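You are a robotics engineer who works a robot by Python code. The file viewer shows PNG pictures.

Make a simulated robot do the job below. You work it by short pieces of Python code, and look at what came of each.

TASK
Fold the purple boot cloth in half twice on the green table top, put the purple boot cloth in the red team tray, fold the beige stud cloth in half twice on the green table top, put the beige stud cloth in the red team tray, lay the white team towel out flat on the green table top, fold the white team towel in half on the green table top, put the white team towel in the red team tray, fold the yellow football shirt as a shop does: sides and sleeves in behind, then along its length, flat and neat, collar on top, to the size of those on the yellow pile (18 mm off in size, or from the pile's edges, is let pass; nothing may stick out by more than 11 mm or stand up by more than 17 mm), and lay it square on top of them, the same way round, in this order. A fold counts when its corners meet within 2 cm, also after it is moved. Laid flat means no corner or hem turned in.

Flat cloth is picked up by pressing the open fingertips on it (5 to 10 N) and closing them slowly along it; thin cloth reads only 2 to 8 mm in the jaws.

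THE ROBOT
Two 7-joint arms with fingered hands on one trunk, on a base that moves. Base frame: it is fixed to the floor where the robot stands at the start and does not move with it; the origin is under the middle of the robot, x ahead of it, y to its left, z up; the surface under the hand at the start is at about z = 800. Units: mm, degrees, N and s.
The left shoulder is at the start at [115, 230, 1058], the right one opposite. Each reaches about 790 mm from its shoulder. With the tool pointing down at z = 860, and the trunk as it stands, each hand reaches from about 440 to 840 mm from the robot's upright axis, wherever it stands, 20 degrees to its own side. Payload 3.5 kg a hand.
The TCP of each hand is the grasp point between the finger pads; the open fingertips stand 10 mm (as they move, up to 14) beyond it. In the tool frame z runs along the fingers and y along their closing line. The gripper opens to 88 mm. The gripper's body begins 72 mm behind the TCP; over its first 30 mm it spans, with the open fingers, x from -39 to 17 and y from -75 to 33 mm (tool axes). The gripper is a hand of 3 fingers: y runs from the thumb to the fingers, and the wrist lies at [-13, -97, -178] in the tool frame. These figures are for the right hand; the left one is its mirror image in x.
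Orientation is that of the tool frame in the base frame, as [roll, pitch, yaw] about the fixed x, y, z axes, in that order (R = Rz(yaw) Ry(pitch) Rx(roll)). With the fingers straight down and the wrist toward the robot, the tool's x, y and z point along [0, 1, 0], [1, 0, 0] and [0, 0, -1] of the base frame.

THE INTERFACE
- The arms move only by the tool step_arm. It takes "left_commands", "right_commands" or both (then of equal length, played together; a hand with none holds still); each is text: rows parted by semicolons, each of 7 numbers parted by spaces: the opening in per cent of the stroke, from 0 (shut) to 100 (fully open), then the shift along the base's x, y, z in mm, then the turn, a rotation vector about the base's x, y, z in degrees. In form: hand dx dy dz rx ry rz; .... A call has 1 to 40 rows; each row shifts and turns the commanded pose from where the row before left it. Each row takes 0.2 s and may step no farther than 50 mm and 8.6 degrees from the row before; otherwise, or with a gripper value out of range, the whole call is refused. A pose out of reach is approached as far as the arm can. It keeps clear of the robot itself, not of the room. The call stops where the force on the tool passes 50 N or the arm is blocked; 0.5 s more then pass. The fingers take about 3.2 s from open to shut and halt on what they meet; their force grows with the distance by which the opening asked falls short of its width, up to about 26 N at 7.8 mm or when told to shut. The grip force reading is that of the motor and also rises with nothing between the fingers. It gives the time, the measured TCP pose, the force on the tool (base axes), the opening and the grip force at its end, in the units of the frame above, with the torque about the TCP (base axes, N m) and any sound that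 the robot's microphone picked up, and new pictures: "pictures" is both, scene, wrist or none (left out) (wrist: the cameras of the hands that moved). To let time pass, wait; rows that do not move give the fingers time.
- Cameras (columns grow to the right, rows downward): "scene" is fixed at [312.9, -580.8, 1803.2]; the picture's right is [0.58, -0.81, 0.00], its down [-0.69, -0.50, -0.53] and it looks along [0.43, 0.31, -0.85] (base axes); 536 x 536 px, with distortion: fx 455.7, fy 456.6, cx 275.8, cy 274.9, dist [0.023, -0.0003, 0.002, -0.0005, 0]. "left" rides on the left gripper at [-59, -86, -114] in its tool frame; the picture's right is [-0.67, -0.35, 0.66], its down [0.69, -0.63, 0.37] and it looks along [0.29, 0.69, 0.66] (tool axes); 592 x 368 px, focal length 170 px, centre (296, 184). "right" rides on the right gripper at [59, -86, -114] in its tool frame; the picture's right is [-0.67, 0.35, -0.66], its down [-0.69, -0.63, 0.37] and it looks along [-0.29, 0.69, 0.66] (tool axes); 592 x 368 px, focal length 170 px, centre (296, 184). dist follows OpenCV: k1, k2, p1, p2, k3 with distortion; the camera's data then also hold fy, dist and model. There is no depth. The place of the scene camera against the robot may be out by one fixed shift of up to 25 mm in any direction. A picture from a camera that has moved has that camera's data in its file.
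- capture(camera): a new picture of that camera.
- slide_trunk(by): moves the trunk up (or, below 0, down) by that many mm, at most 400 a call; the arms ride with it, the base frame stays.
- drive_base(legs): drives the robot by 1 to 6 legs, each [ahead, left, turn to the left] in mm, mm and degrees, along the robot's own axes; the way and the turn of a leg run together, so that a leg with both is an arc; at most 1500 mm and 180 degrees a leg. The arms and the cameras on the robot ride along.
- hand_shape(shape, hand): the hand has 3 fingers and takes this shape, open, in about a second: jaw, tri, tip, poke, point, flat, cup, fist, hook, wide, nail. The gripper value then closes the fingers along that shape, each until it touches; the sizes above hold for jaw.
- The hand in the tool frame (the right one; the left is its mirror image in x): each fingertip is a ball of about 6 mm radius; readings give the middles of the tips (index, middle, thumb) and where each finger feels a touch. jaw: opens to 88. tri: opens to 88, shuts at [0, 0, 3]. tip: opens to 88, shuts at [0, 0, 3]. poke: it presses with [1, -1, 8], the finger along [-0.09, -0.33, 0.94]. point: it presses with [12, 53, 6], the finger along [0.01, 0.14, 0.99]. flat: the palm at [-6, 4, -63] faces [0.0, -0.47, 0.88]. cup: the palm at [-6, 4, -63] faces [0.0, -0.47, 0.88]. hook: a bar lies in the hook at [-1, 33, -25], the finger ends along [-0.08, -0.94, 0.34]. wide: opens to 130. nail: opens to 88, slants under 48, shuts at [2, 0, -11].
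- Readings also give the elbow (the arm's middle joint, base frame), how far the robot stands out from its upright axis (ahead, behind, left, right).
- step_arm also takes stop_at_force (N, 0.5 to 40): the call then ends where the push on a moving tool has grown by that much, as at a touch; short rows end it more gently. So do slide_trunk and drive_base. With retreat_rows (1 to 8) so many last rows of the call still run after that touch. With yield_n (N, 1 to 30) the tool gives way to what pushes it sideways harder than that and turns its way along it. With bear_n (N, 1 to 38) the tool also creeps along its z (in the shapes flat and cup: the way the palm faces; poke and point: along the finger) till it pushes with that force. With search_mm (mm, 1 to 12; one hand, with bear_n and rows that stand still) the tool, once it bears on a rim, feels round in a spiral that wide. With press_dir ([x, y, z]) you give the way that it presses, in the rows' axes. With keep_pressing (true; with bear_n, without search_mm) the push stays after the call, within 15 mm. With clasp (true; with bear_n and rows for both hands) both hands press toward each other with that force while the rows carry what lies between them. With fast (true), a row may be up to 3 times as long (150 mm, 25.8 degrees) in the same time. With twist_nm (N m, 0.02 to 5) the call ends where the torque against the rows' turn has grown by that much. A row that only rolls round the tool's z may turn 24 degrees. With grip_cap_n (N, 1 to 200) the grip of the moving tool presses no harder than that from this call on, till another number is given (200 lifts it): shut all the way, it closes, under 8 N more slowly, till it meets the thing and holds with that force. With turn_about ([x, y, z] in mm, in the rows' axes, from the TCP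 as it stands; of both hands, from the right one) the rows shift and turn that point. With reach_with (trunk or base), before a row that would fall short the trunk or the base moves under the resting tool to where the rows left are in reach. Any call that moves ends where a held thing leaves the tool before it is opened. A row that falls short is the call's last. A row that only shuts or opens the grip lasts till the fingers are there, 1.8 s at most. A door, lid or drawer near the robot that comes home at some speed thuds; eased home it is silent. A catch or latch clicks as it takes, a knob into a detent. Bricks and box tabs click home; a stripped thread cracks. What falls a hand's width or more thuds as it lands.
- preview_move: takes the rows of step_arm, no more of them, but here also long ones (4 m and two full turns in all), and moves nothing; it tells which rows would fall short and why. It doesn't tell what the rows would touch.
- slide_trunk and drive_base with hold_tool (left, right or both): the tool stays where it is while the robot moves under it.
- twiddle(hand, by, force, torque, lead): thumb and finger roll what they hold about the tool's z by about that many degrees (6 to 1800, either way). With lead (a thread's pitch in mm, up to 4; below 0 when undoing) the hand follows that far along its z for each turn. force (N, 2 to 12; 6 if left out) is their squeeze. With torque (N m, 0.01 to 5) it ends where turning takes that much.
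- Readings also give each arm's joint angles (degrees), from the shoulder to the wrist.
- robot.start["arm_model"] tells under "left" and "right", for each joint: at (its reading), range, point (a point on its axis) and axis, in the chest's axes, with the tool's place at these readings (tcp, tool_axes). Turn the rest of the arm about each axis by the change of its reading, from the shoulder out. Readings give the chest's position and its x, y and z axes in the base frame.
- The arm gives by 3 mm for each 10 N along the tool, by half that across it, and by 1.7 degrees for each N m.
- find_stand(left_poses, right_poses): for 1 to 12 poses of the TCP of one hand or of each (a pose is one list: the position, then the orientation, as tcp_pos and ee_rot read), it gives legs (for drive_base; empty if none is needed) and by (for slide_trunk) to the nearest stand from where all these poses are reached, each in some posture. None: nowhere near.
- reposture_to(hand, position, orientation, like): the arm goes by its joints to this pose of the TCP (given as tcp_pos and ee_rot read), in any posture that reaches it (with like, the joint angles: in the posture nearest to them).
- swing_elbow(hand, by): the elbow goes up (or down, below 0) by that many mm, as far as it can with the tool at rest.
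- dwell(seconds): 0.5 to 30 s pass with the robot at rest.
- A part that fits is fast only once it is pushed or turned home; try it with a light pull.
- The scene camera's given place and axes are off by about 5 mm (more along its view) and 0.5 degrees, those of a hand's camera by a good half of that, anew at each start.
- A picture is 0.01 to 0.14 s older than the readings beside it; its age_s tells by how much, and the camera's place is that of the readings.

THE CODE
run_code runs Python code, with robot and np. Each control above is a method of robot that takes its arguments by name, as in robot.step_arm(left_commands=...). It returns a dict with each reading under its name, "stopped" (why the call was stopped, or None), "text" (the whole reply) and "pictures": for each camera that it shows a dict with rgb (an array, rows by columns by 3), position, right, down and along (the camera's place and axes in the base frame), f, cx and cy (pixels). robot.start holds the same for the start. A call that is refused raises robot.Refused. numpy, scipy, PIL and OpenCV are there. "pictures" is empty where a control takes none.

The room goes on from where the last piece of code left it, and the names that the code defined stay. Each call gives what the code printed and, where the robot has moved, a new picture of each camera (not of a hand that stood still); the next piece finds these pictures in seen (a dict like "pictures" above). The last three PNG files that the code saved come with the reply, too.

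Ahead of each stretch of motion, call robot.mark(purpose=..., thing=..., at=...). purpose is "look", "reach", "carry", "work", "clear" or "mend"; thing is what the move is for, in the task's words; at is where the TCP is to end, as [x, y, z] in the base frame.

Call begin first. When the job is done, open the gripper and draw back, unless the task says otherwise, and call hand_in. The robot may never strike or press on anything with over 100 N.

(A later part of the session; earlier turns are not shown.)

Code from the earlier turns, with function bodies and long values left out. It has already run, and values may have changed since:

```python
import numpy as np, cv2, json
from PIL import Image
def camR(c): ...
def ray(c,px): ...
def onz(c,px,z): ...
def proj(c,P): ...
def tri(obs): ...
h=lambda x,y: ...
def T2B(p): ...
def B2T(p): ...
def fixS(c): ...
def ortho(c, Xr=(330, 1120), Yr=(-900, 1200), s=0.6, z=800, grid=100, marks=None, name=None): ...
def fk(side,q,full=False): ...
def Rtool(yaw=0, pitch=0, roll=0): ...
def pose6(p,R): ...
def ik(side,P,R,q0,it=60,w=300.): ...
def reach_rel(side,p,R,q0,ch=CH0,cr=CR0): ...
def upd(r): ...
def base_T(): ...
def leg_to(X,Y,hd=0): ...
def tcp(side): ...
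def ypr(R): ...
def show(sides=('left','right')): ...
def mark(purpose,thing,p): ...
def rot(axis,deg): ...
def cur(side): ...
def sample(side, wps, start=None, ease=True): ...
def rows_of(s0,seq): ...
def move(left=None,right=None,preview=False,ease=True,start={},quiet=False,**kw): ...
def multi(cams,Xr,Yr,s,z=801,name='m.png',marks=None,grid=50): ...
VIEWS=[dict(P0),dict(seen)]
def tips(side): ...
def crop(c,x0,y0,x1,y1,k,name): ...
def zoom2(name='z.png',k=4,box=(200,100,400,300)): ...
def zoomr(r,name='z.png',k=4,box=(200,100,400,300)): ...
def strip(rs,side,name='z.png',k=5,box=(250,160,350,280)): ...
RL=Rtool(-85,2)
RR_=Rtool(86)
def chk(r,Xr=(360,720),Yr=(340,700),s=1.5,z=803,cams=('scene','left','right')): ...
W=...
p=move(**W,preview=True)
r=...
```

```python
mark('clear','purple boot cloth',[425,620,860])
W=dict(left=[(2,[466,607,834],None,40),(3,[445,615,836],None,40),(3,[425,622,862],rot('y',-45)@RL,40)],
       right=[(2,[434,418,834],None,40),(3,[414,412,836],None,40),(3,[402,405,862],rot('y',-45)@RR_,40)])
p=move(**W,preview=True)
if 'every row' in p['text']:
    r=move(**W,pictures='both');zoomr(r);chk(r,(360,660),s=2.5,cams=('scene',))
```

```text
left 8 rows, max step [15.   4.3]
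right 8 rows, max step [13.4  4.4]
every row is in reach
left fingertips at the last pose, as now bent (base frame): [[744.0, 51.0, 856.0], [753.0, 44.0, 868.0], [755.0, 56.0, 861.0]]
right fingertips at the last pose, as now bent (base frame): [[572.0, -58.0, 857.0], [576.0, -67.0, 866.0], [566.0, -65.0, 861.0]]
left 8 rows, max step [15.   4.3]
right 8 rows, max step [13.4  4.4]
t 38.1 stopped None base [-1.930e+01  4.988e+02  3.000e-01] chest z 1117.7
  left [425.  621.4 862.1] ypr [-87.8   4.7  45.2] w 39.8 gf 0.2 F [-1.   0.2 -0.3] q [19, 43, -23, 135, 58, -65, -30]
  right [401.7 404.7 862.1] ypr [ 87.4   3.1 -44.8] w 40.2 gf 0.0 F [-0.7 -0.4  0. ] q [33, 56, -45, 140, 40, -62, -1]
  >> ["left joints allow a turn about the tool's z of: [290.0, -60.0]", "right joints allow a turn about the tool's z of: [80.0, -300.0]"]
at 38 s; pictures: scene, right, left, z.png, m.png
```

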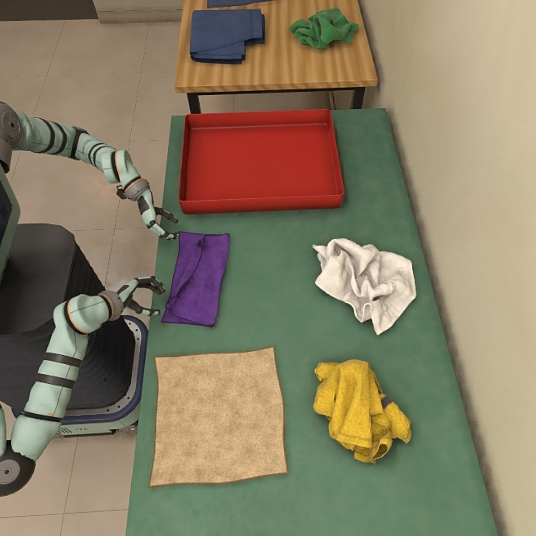

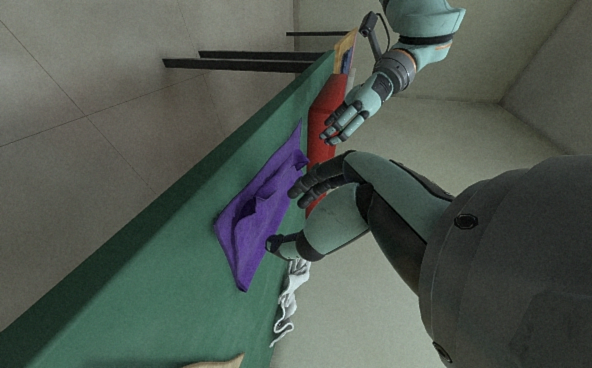

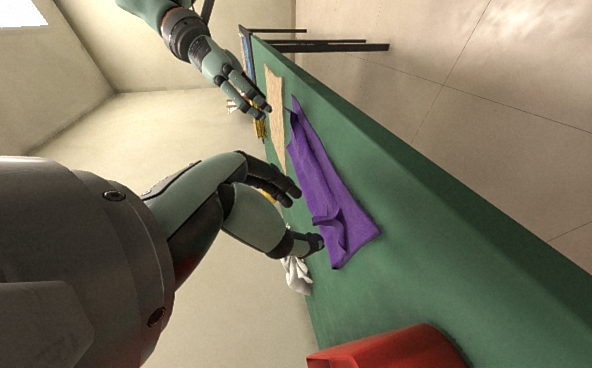

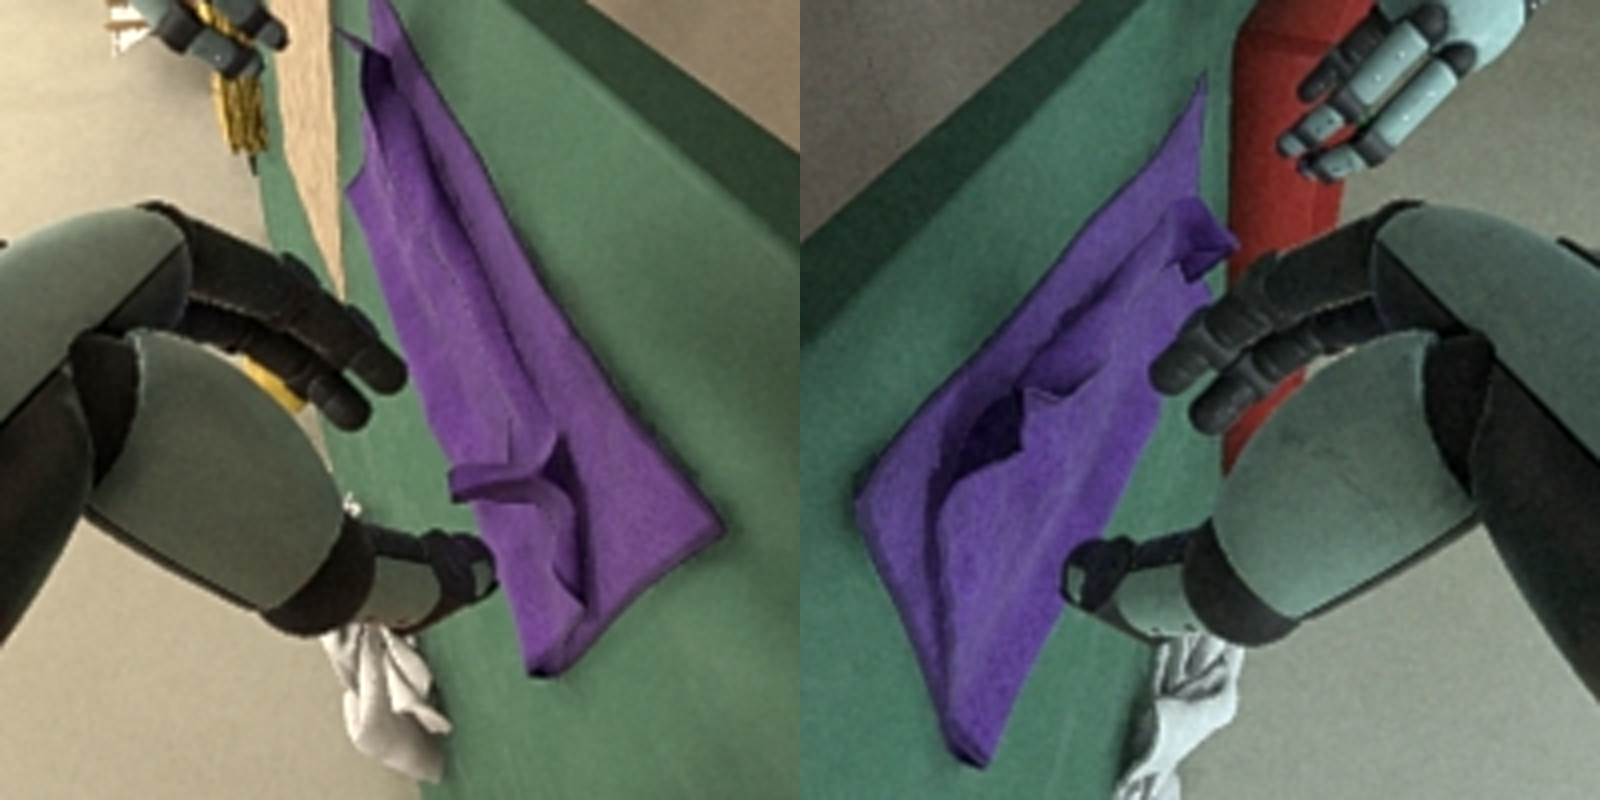

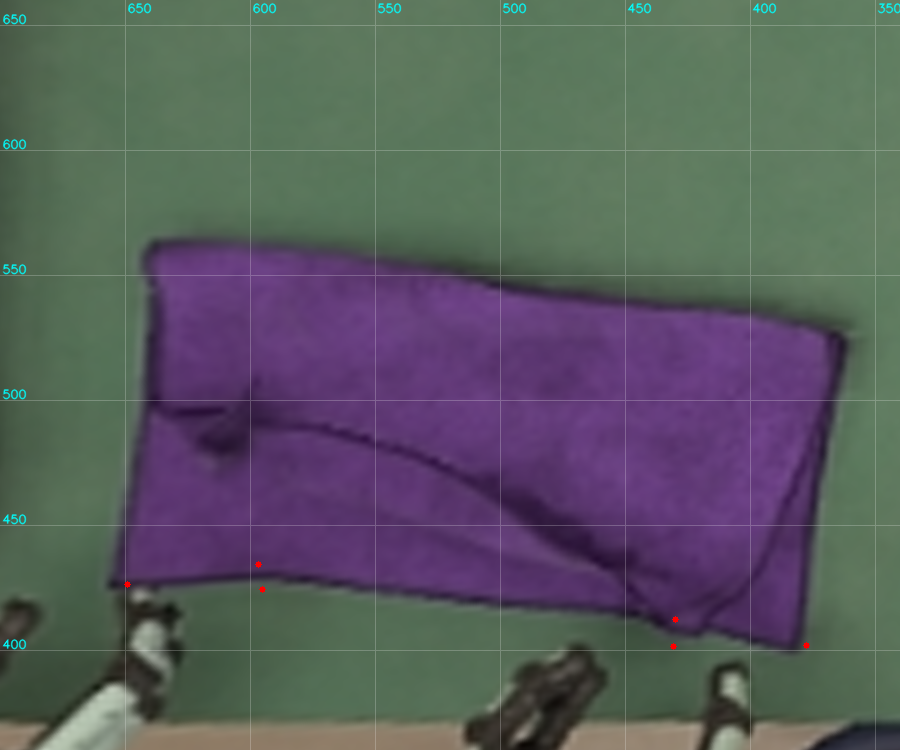

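```python
VIEWS.append(dict(seen))
def cropg(c,x0,y0,x1,y1,k,pts=None,gamma=.7):
    im=cv2.resize(c['rgb'][y0:y1,x0:x1],None,fx=k,fy=k,interpolation=cv2.INTER_CUBIC)
    im=(255*(im/255.)**gamma).astype(np.uint8).copy()
    for x in range((x0+9)//10*10,x1,10):
        u=int((x-x0+.5)*k);cv2.line(im,(u,0),(u,6),(0,255,255),1);cv2.putText(im,str(x),(u-12,18),0,.38,(0,255,255),1,cv2.LINE_AA)
    for y in range((y0+9)//10*10,y1,10):
        v=int((y-y0+.5)*k);cv2.line(im,(0,v),(6,v),(0,255,255),1);cv2.putText(im,str(y),(8,v+4),0,.38,(0,255,255),1,cv2.LINE_AA)
    if pts is not None:
        for u,v in proj(fixS(c),T2B(np.array(pts,float))): cv2.circle(im,(int((u-x0+.5)*k),int((v-y0+.5)*k)),3,(255,0,0),-1)
    return im
def savecat(ims,name):
    H=max(i.shape[0] for i in ims); Image.fromarray(np.concatenate([np.pad(i,((0,H-i.shape[0]),(0,4),(0,0))) for i in ims],1)).save(name)
savecat([cropg(seen['left'],275,90,390,275,6),cropg(seen['right'],205,110,320,295,6)],'a.png')
savecat([cropg(seen['scene'],150,222,240,335,9)],'b.png')
def triT(*obs):
    P,res=tri([(fixS(c),np.array(p,float)) for c,p in obs]); return B2T(P).round(1),[list(x) for x in res]
zl=lambda x,y:(200+x/4-.4,100+y/4-.4)
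print(triT((seen['left'],zl(450,470)),(seen['right'],zl(438,245))))
print(triT((seen['left'],zl(455,502)),(seen['right'],zl(438,245))))
print(triT((seen['left'],zl(450,470)),(seen['right'],zl(387,278))))
print(triT((seen['left'],zl(338,32)),(seen['right'],zl(222,390))))
print(triT((seen['left'],zl(338,32)),(seen['right'],zl(222,448))))
print(triT((seen['left'],zl(724,530)),(seen['right'],zl(403,72))))
```

```text
(array([480.7, 590.8, 836. ]), [[np.float64(0.7), np.float64(-0.3)], [np.float64(0.4), np.float64(0.2)]])
(array([486.9, 598.5, 835.3]), [[np.float64(1.5), np.float64(-0.6)], [np.float64(0.9), np.float64(0.4)]])
(array([498.7, 577.3, 821.4]), [[np.float64(6.1), np.float64(-2.8)], [np.float64(4.3), np.float64(1.8)]])
(array([405.3, 416.4, 826.4]), [[np.float64(2.9), np.float64(-2.1)], [np.float64(5.1), np.float64(3.0)]])
(array([411.5, 405.2, 827.2]), [[np.float64(1.0), np.float64(-0.7)], [np.float64(1.9), np.float64(1.1)]])
(array([424.9, 654.3, 801.2]), [[np.float64(3.2), np.float64(-1.6)], [np.float64(1.1), np.float64(0.9)]])
at 38 s; pictures: a.png, b.png
```

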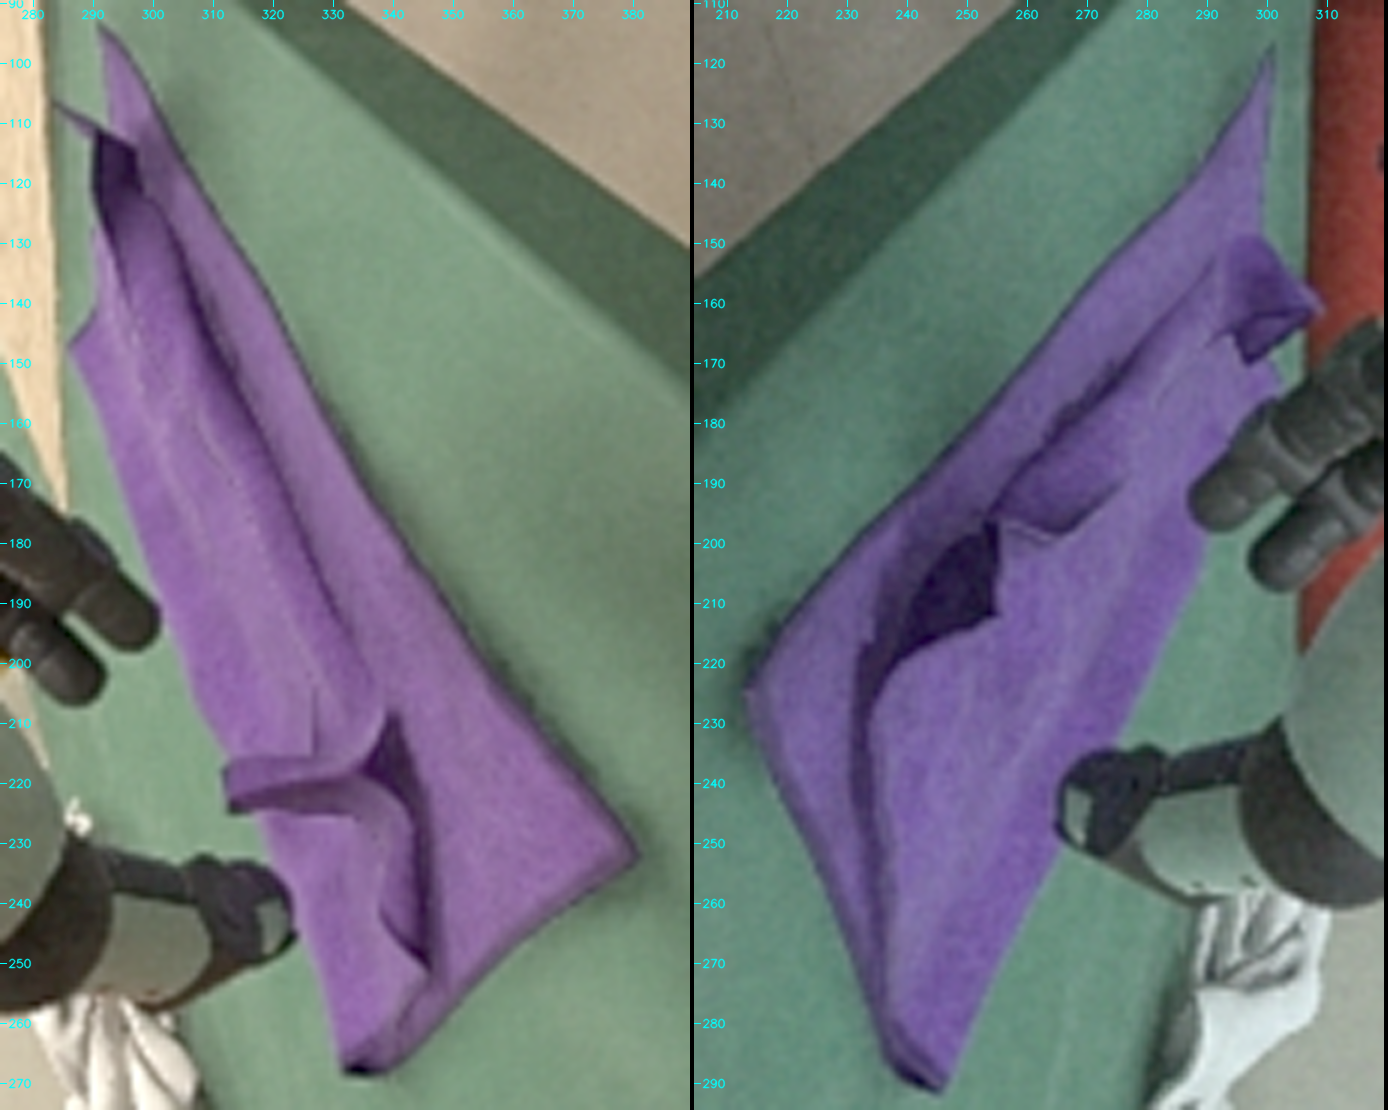

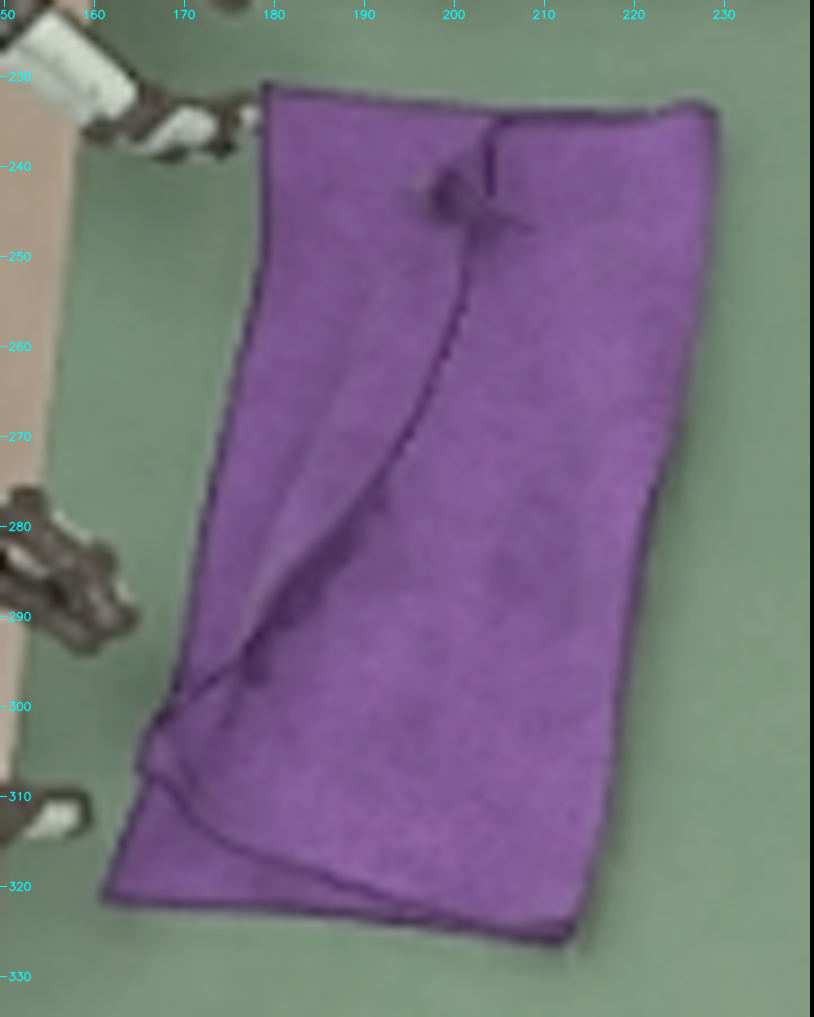

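```python
def handpts(side):
    sx=1 if side=='right' else -1
    pts=[([59*sx,-86,-114],26),([-13*sx,-97,-178],52),([-11*sx,-55,-88],24),([-11*sx,12,-88],24),([0,-35,-50],20),([-2*sx,32,-45],16)]
    return pts
OBST=[((370,1080),(-700,1140),800,'table'),((415,895),(715,1085),875,'tray')]
def clearance(side,p,R):
    out=(1e9,'')
    for i,(c,rad) in enumerate(handpts(side)):
        q=np.array(p)+R@np.array(c,float)
        for (x0,x1),(y0,y1),z,n in OBST:
            d=np.linalg.norm([max(x0-q[0],0,q[0]-x1),max(y0-q[1],0,q[1]-y1),max(q[2]-z,0)])-rad
            if d<out[0]: out=(round(float(d),1),n+str(i))
    return out
def clr(**W):
    for s in ('left','right'):
        if W.get(s) is None: continue
        _,seq=sample(s,W[s]); print(s,'clearance',min(clearance(s,P,R) for P,R,g in seq))
def go(left=None,right=None,force=False,**kw):
    clr(left=left,right=right)
    import io,contextlib
    with contextlib.redirect_stdout(io.StringIO()): p=move(left=left,right=right,preview=True,ease=kw.get('ease',True))
    if 'every row' not in p['text'] and not force:
        print(p['text']); raise RuntimeError('not in reach; nothing moved')
    return move(left=left,right=right,**kw)
RgL=Rtool(-85,0,0);RgR=Rtool(50,35)
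gL=np.array([484,596,829.]);gR=np.array([413,409,824.])
mark('mend','purple boot cloth',gL+[0,0,25])
r=go(left=[(7,gL+[0,0,28],RgL,28)],right=[(7,gR-28*RgR[:,2],RgR,26)],pictures='both')
P=r['pictures']
savecat([cropg(P['left'],250,90,390,275,5,[gL,gR]),cropg(P['right'],205,110,345,295,5,[gL,gR])],'a.png')
```

```text
left clearance (46.2, 'tray4')
right clearance (47.9, 'table4')
left 7 rows, max step [13.7  6.5]
right 7 rows, max step [3.7 8. ]
t 40.8 stopped None base [-1.930e+01  4.988e+02  3.000e-01] chest z 1117.6
  left [484.2 595.8 855.7] ypr [-84.9  -0.2   0. ] w 28.1 gf 0.1 F [ 0.2 -1.4  1.7] q [54, 42, -35, 97, 109, -91, -9]
  right [403.  396.6 846.9] ypr [50.1 34.7 -0.2] w 25.0 gf 0.0 F [-1.   0.5  1. ] q [14, 52, -30, 131, 47, -32, 15]
  >> ["left joints allow a turn about the tool's z of: [100.0, -110.0]", "right joints allow a turn about the tool's z of: [70.0, -20.0]"]
at 41 s; pictures: scene, right, left, a.png
```

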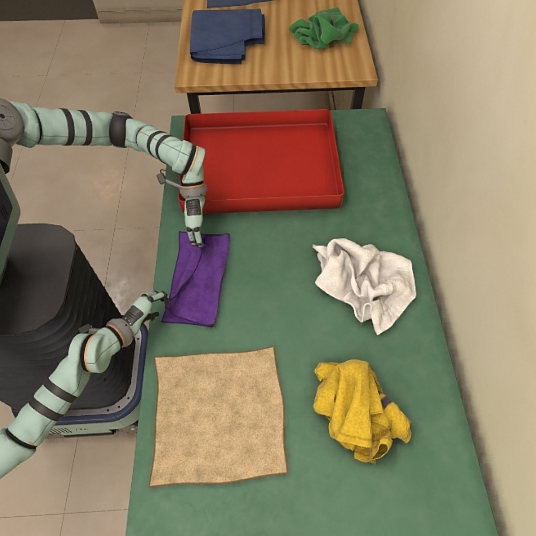

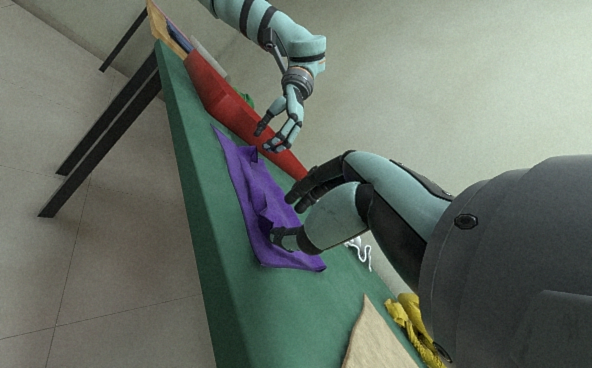

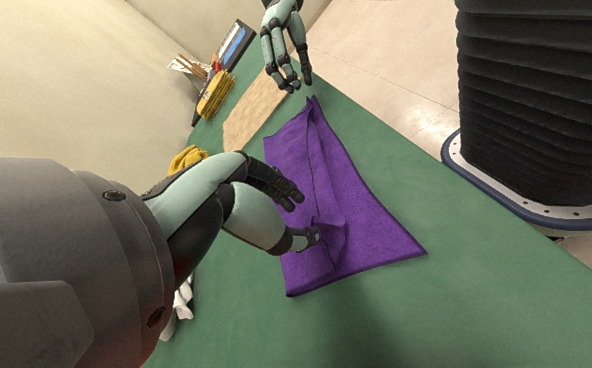

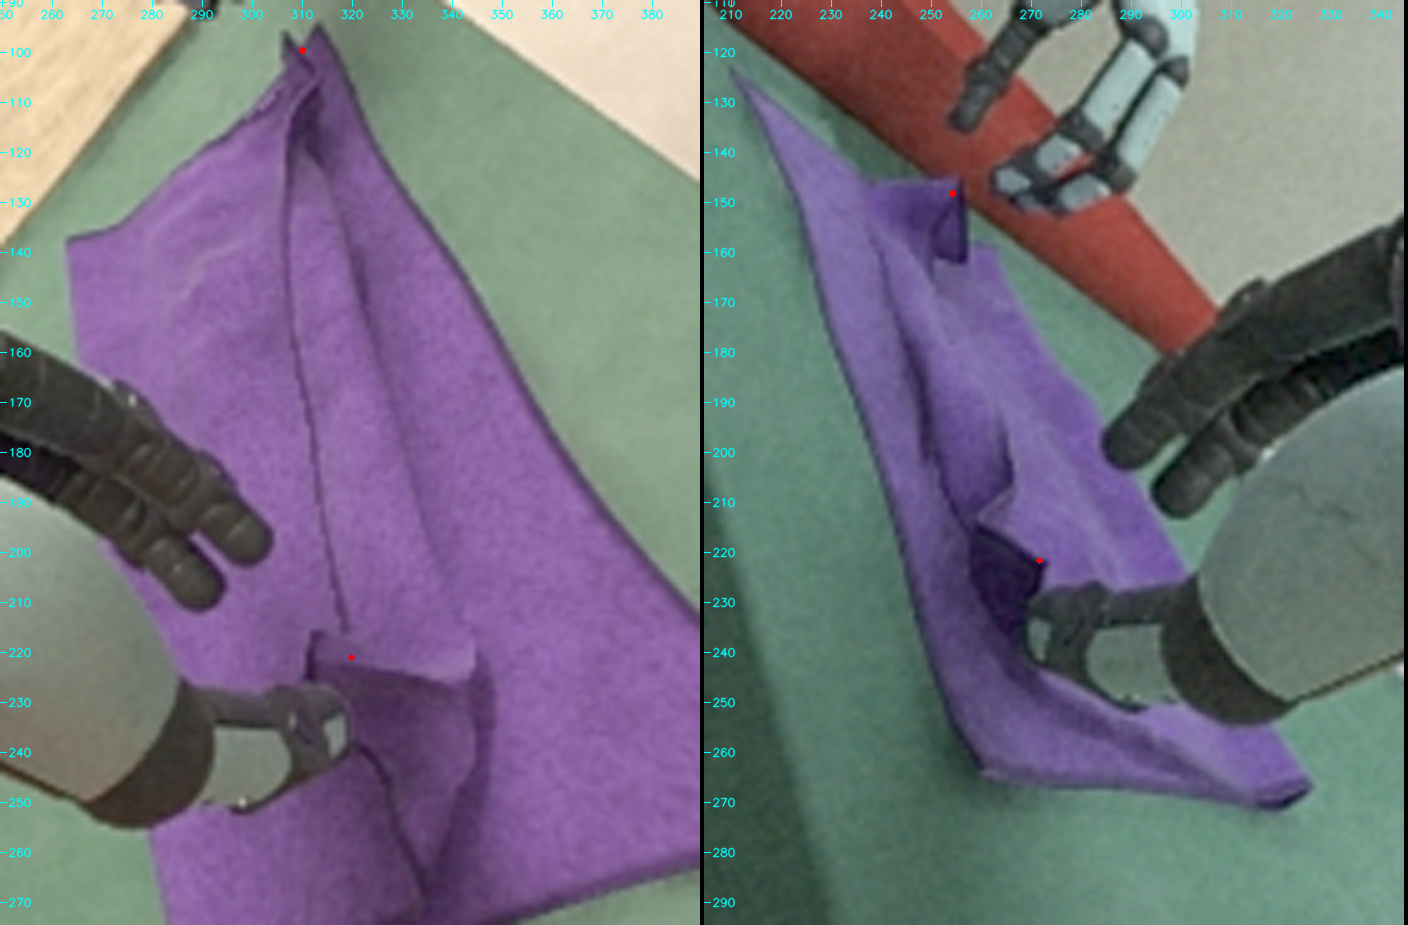

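```python
V=VIEWS[-1];VIEWS.append(dict(seen));N=VIEWS[-1]
def triT(*obs):
    P,res=tri([(fixS(c),np.array(p,float)) for c,p in obs]); return B2T(P).round(1).tolist(),np.round(res,1).tolist()
print('R tip',triT((V['right'],(255,212)),(N['right'],(273,222)),(N['left'],(306.5,96)),(V['left'],(284,106.5))))
print('R apex',triT((V['right'],(255,197)),(N['right'],(259,214)),(N['left'],(313,107)),(V['left'],(297,114))))
print('L apex',triT((V['left'],(312,217)),(N['left'],(313,216)),(N['right'],(256,146)),(V['right'],(309,161))))
print('L low',triT((N['right'],(257,162)),(V['right'],(297,170))))
print('L low+scene',triT((N['right'],(257,162)),(V['right'],(297,170)),(V['scene'],(209,247))))
print('L foldend',triT((N['right'],(262,160)),(V['right'],(301,170))))
print('near R',triT((V['right'],(214,225)),(N['right'],(261,264)),(N['left'],(314,95)),(V['left'],(291,94))))
pts=[[481,591,836],[487,599,833],[500,590,815]]
savecat([cropg(N['left'],295,200,360,280,9),cropg(N['right'],230,135,275,180,14),cropg(V['right'],280,140,320,180,14)],'a.png')
```

```text
R tip ([411.0, 404.5, 827.7], [[2.1, 1.1], [2.2, 0.6], [2.0, -0.1], [0.7, 0.0]])
R apex ([416.0, 425.8, 814.7], [[0.9, 0.8], [1.5, 0.9], [2.8, 2.0], [-1.9, -0.5]])
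L apex ([482.0, 591.7, 836.0], [[0.9, 1.0], [2.6, -1.4], [1.0, 0.5], [0.6, 0.3]])
L low ([496.5, 576.2, 814.6], [[-0.1, 0.3], [0.3, -0.1]])
L low+scene ([510.7, 592.2, 809.6], [[-0.2, 0.2], [0.4, -0.0], [0.1, 0.1]])
L foldend ([418.6, 487.8, 848.3], [[-0.0, 0.1], [0.1, -0.0]])
near R ([400.1, 376.0, 805.9], [[2.2, 1.1], [2.8, -0.1], [1.0, -0.9], [1.7, -0.2]])
at 41 s; pictures: a.png
```

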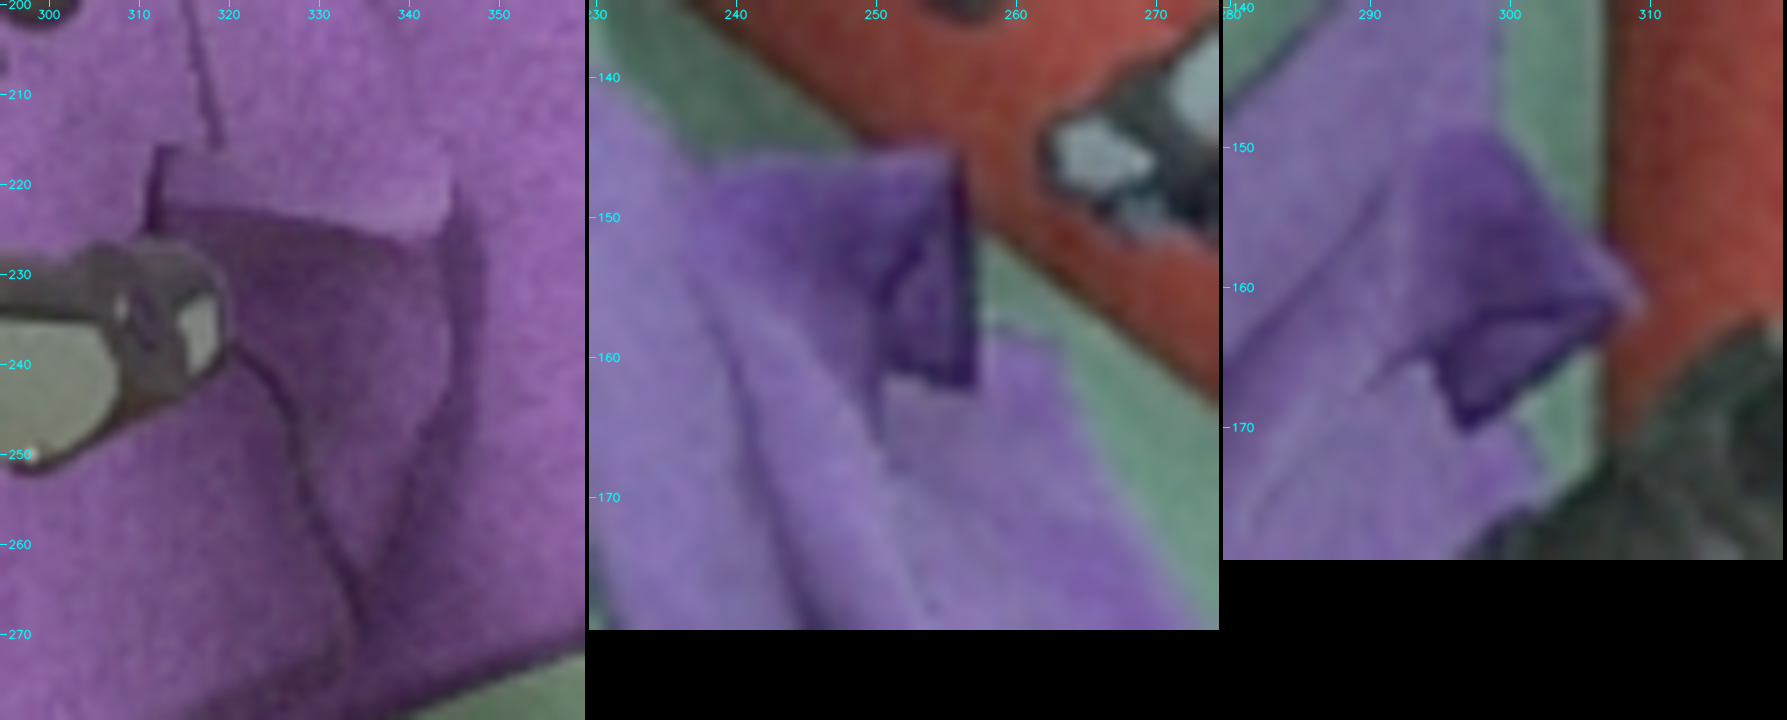

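```python
mark('mend','purple boot cloth',[413,407,823])
gR=np.array([413,407,823.5])
r=go(right=[(4,gR,RgR,22),(4,None,None,0)],left=[(4,[520,570,850],Rtool(-60),8),(4,[520,568,822],Rtool(-50),8)],grip_cap_n=8,pictures='both')
P=r['pictures'];print(r['right_fingertips'],r['left_fingertips'])
savecat([cropg(P['left'],250,90,390,275,5),cropg(P['right'],205,110,345,295,5)],'a.png')
```

```text
left clearance (51.0, 'table5')
right clearance (24.4, 'table4')
left 8 rows, max step [15.3  6.2]
right 8 rows, max step [9.4 0.1]
t 42.9 stopped None base [-1.930e+01  4.988e+02  3.000e-01] chest z 1117.6
  left [520.1 568.2 822.6] ypr [-50.    0.1   0. ] w 7.0 gf 0.1 F [ 0.1 -1.7  1.5] q [52, 36, -39, 98, 76, -80, 26]
  right [412.6 406.9 823.7] ypr [49.9 35.1  0.2] w 0.0 gf 0.1 F [-0.5 -0.1  0.5] q [16, 49, -33, 126, 45, -28, 12]
  >> ["left joints allow a turn about the tool's z of: [250.0, -120.0]", "right joints allow a turn about the tool's z of: [60.0, -20.0]"]
[[6.3, 2.9, 3.3], [-9.2, 1.7, 2.5], [0.5, -9.2, 2.1]] [[-5.9, 9.8, 2.9], [8.7, 10.1, 4.1], [0.3, -11.8, 2.9]]
at 43 s; pictures: scene, right, left, a.png
```

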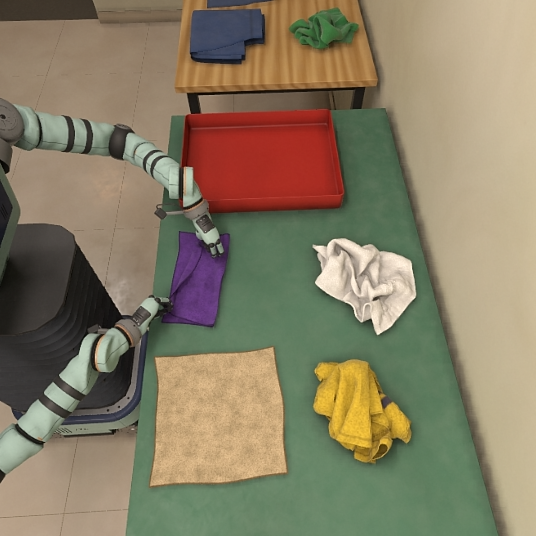

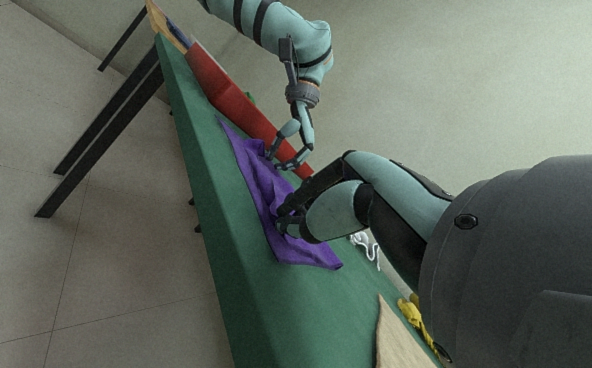

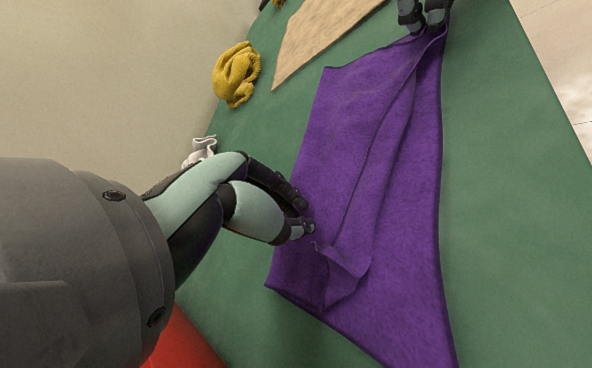

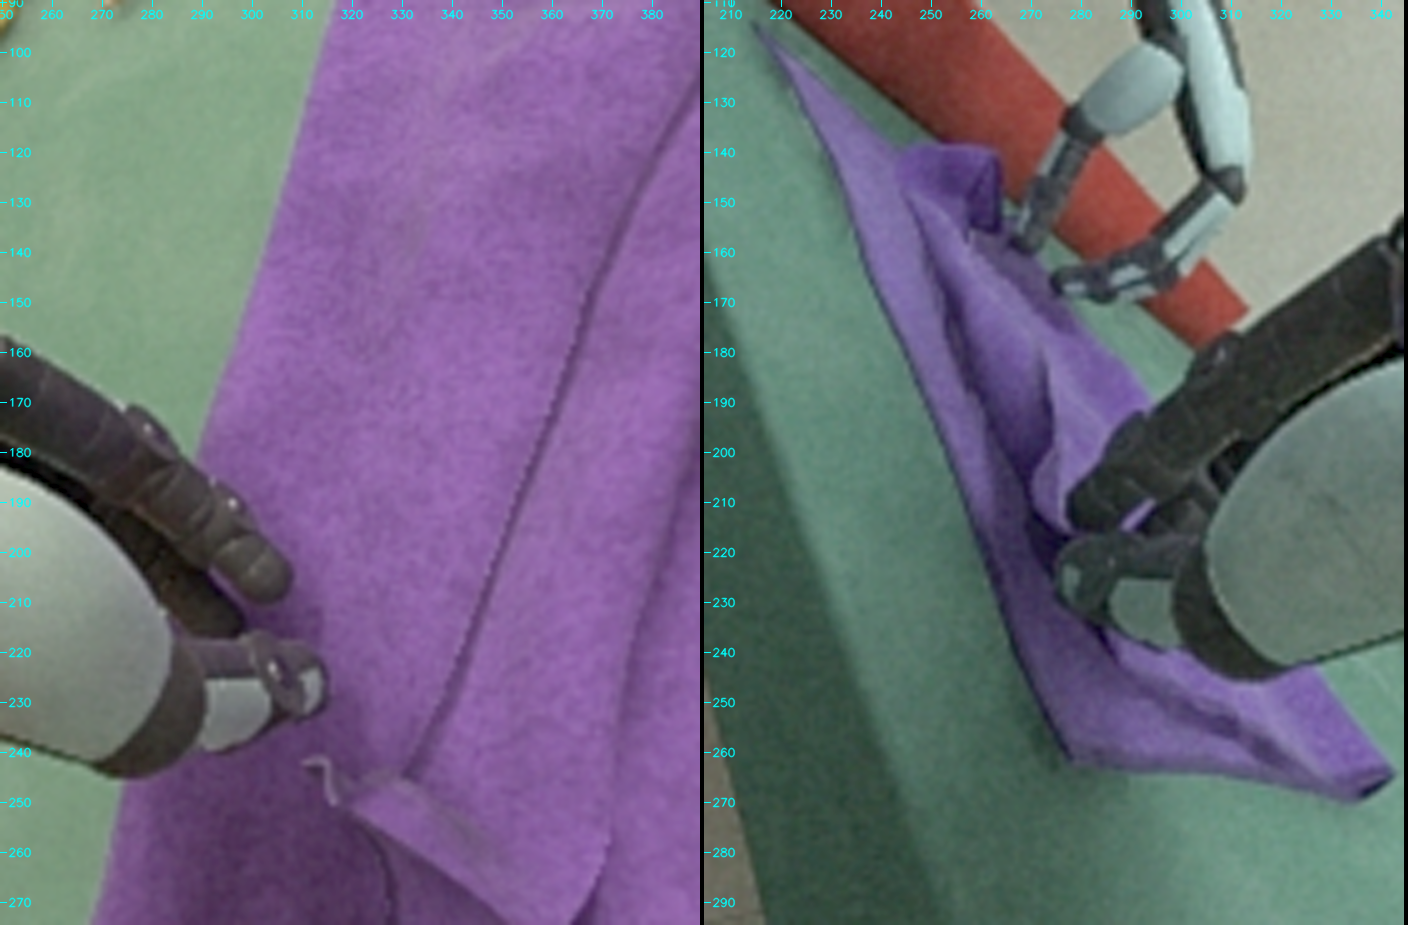

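```python
mark('mend','purple boot cloth',[402,384,816])
r=go(right=[(5,[402,385,816],Rtool(50,38),0)],pictures='both')
P=r['pictures'];print(r['right_fingertips'])
P=chk(r,(360,660),s=2.,cams=('scene','left'))
savecat([cropg(r['pictures']['right'],205,110,360,295,5)],'a.png')
```

```text
right clearance (14.3, 'table4')
right 5 rows, max step [7.6 0.6]
t 44.5 stopped None base [-1.930e+01  4.988e+02  3.000e-01] chest z 1117.6
  right [402.  384.7 815.3] ypr [50.1 37.9 -0.1] w 0.0 gf 8.0 F [-0.4  0.1  0.7] q [12, 54, -33, 125, 45, -17, 7]
  >> ["right joints allow a turn about the tool's z of: [60.0, -240.0]"]
[[4.1, 2.7, 3.1], [-9.5, -3.5, 3.5], [-1.3, -3.9, 3.0]]
at 45 s; pictures: scene, right, m.png, a.png
```

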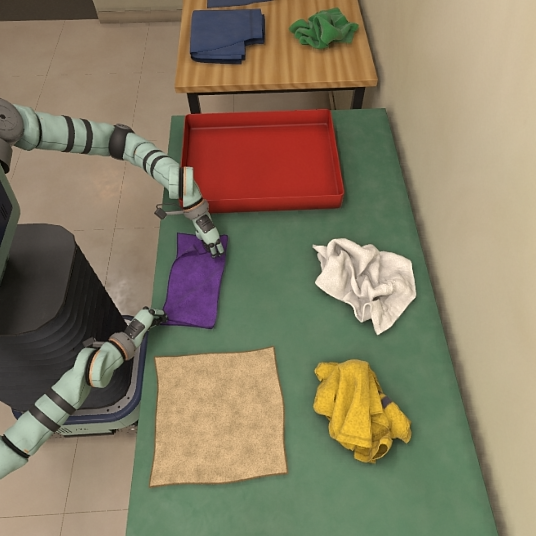

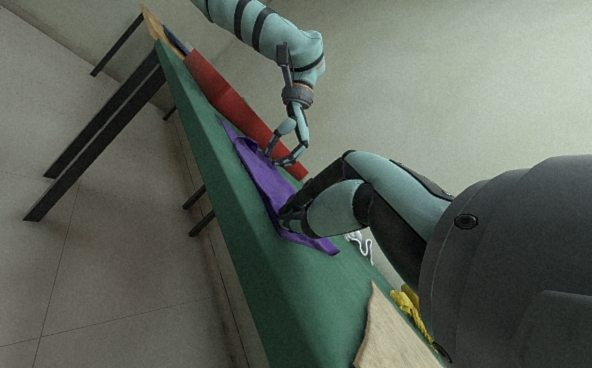

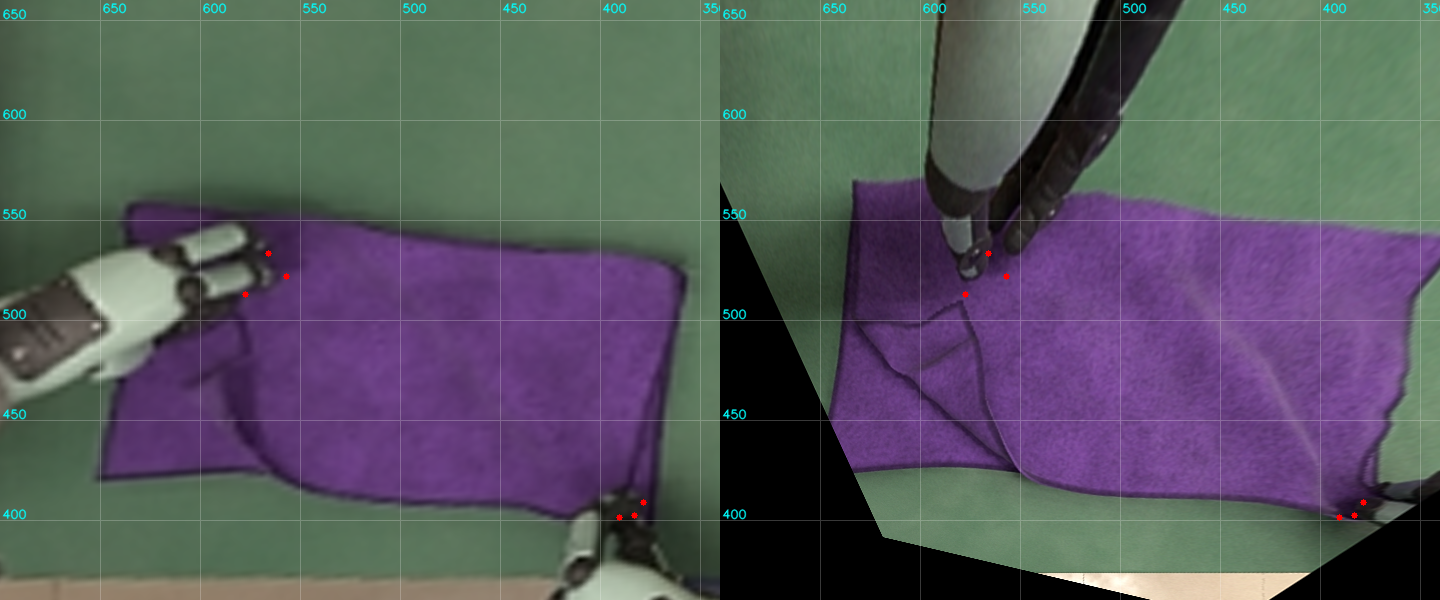

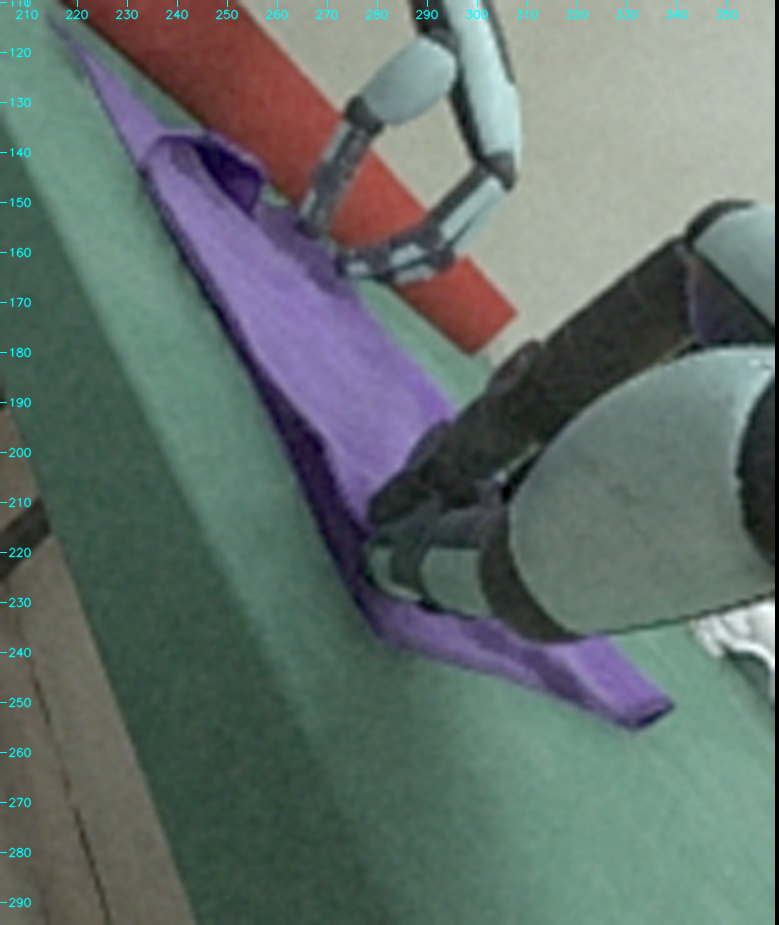

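```python
mark('mend','purple boot cloth',[425,648,816])
r=go(left=[(2,[524,560,816],None,8),(9,[470,606,815.5],None,8)],pictures='wrist');a=r
r=go(left=[(8,[424,646,815.5],None,8),(2,[412,656,830],None,8)],pictures='both')
strip([a,r],'left',k=4,box=(230,120,420,330))
P=chk(r,(360,660),s=2.,cams=('scene','left'))
```

```text
left clearance (42.1, 'tray2')
left 11 rows, max step [11.8  0. ]
t 47.3 stopped None base [-1.930e+01  4.988e+02  3.000e-01] chest z 1117.6
  left [470.  606.3 815.3] ypr [-50.1   0.1  -0. ] w 7.0 gf 0.1 F [ 1.7 -0.7  1.7] q [43, 44, -37, 112, 76, -80, 28]
  >> ["left joints allow a turn about the tool's z of: [260.0, -110.0]"]
left clearance (14.9, 'tray2')
left 10 rows, max step [12.2  0. ]
t 50.0 stopped None base [-1.930e+01  4.988e+02  3.000e-01] chest z 1117.6
  left [411.9 656.3 830.2] ypr [-50.1   0.1  -0. ] w 7.0 gf 0.0 F [0.1 1.4 0.6] q [33, 55, -30, 126, 79, -79, 30]
  >> ["left joints allow a turn about the tool's z of: [270.0, -100.0]"]
at 50 s; pictures: scene, left, z.png, m.png
```

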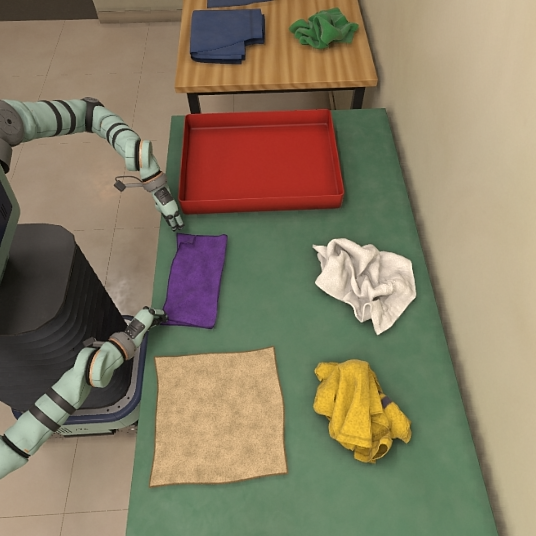

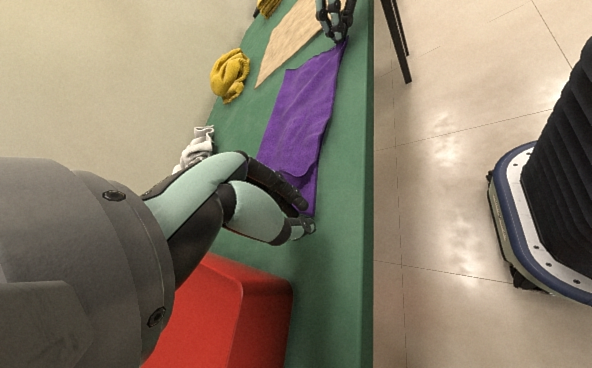

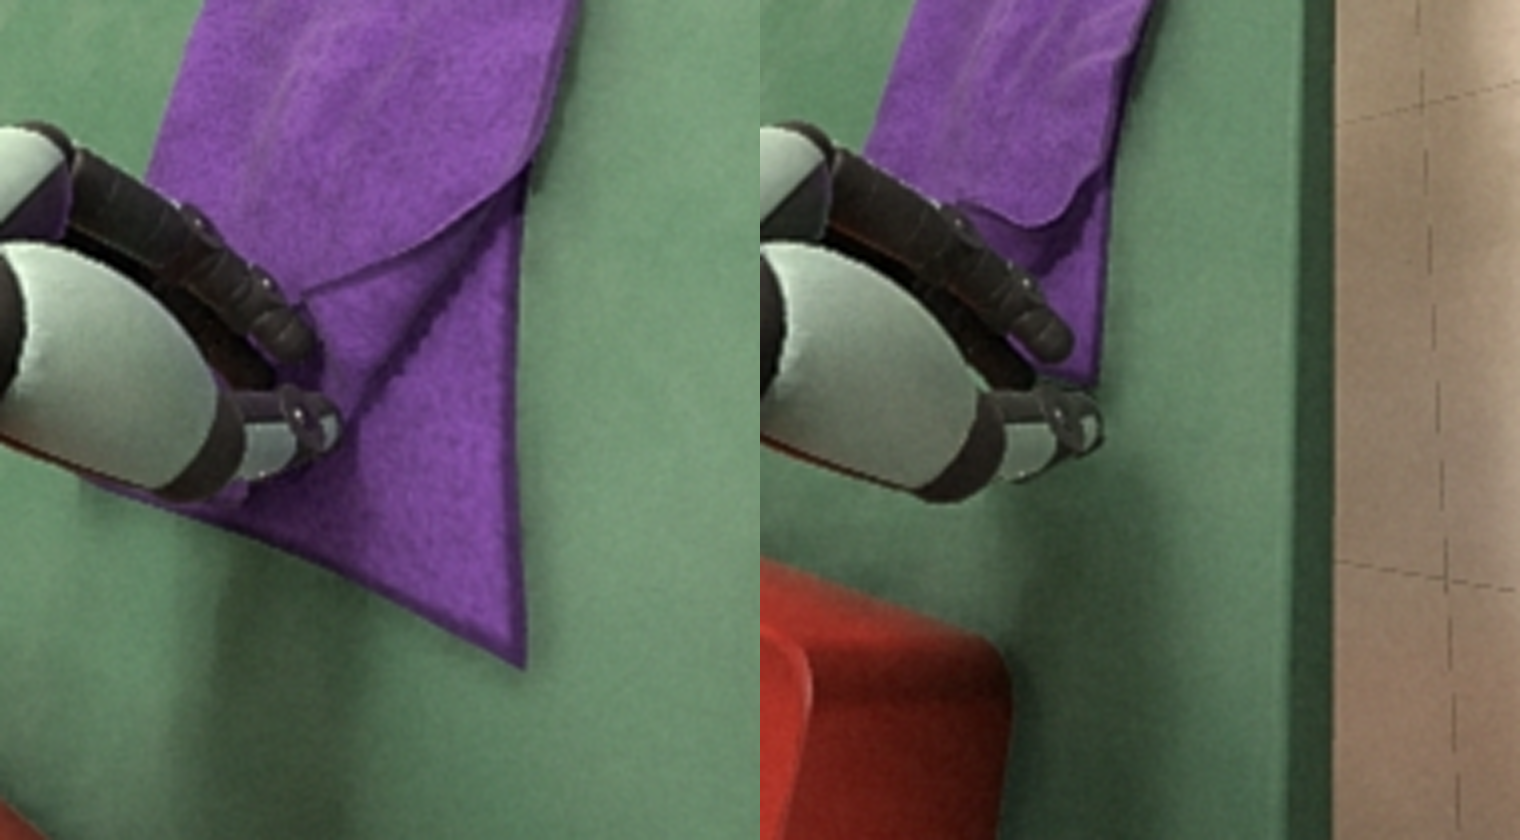

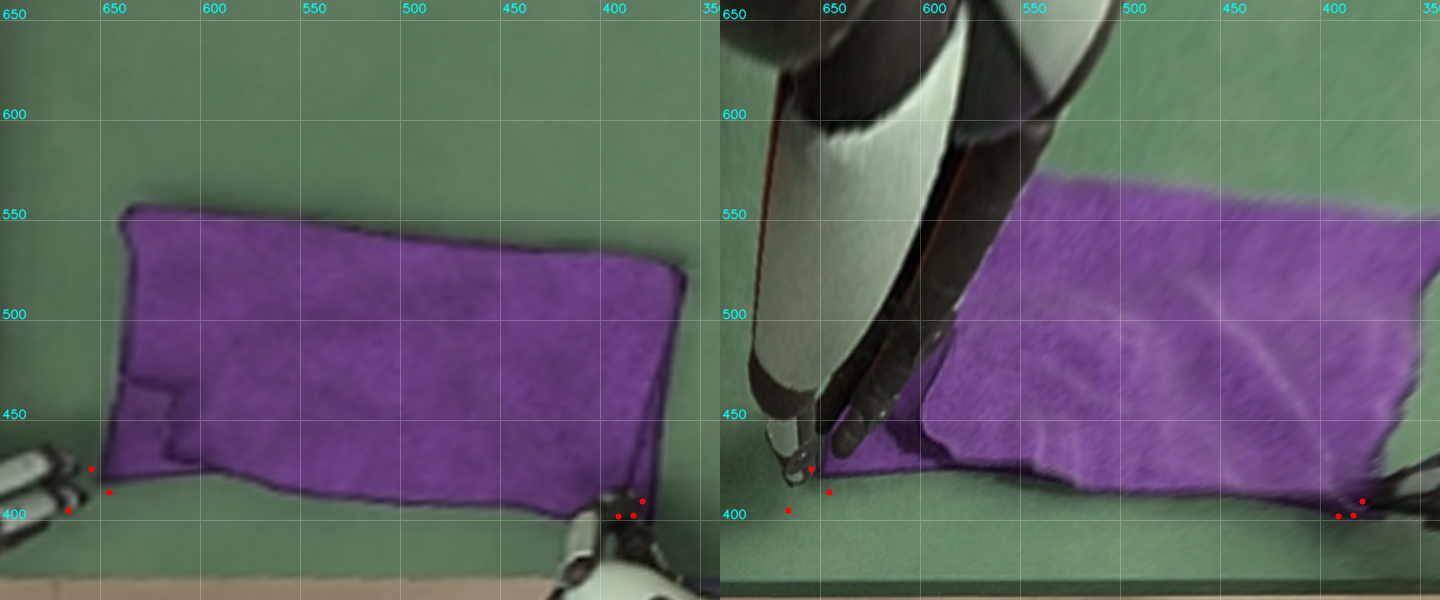

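```python
N=dict(seen);N['right']=robot.capture(camera='right')['pictures']['right']
savecat([cropg(N['left'],265,145,335,230,7),cropg(N['right'],205,105,275,175,7),cropg(N['scene'],168,225,218,265,10)],'a.png')
```

```text
at 50 s; pictures: a.png
```

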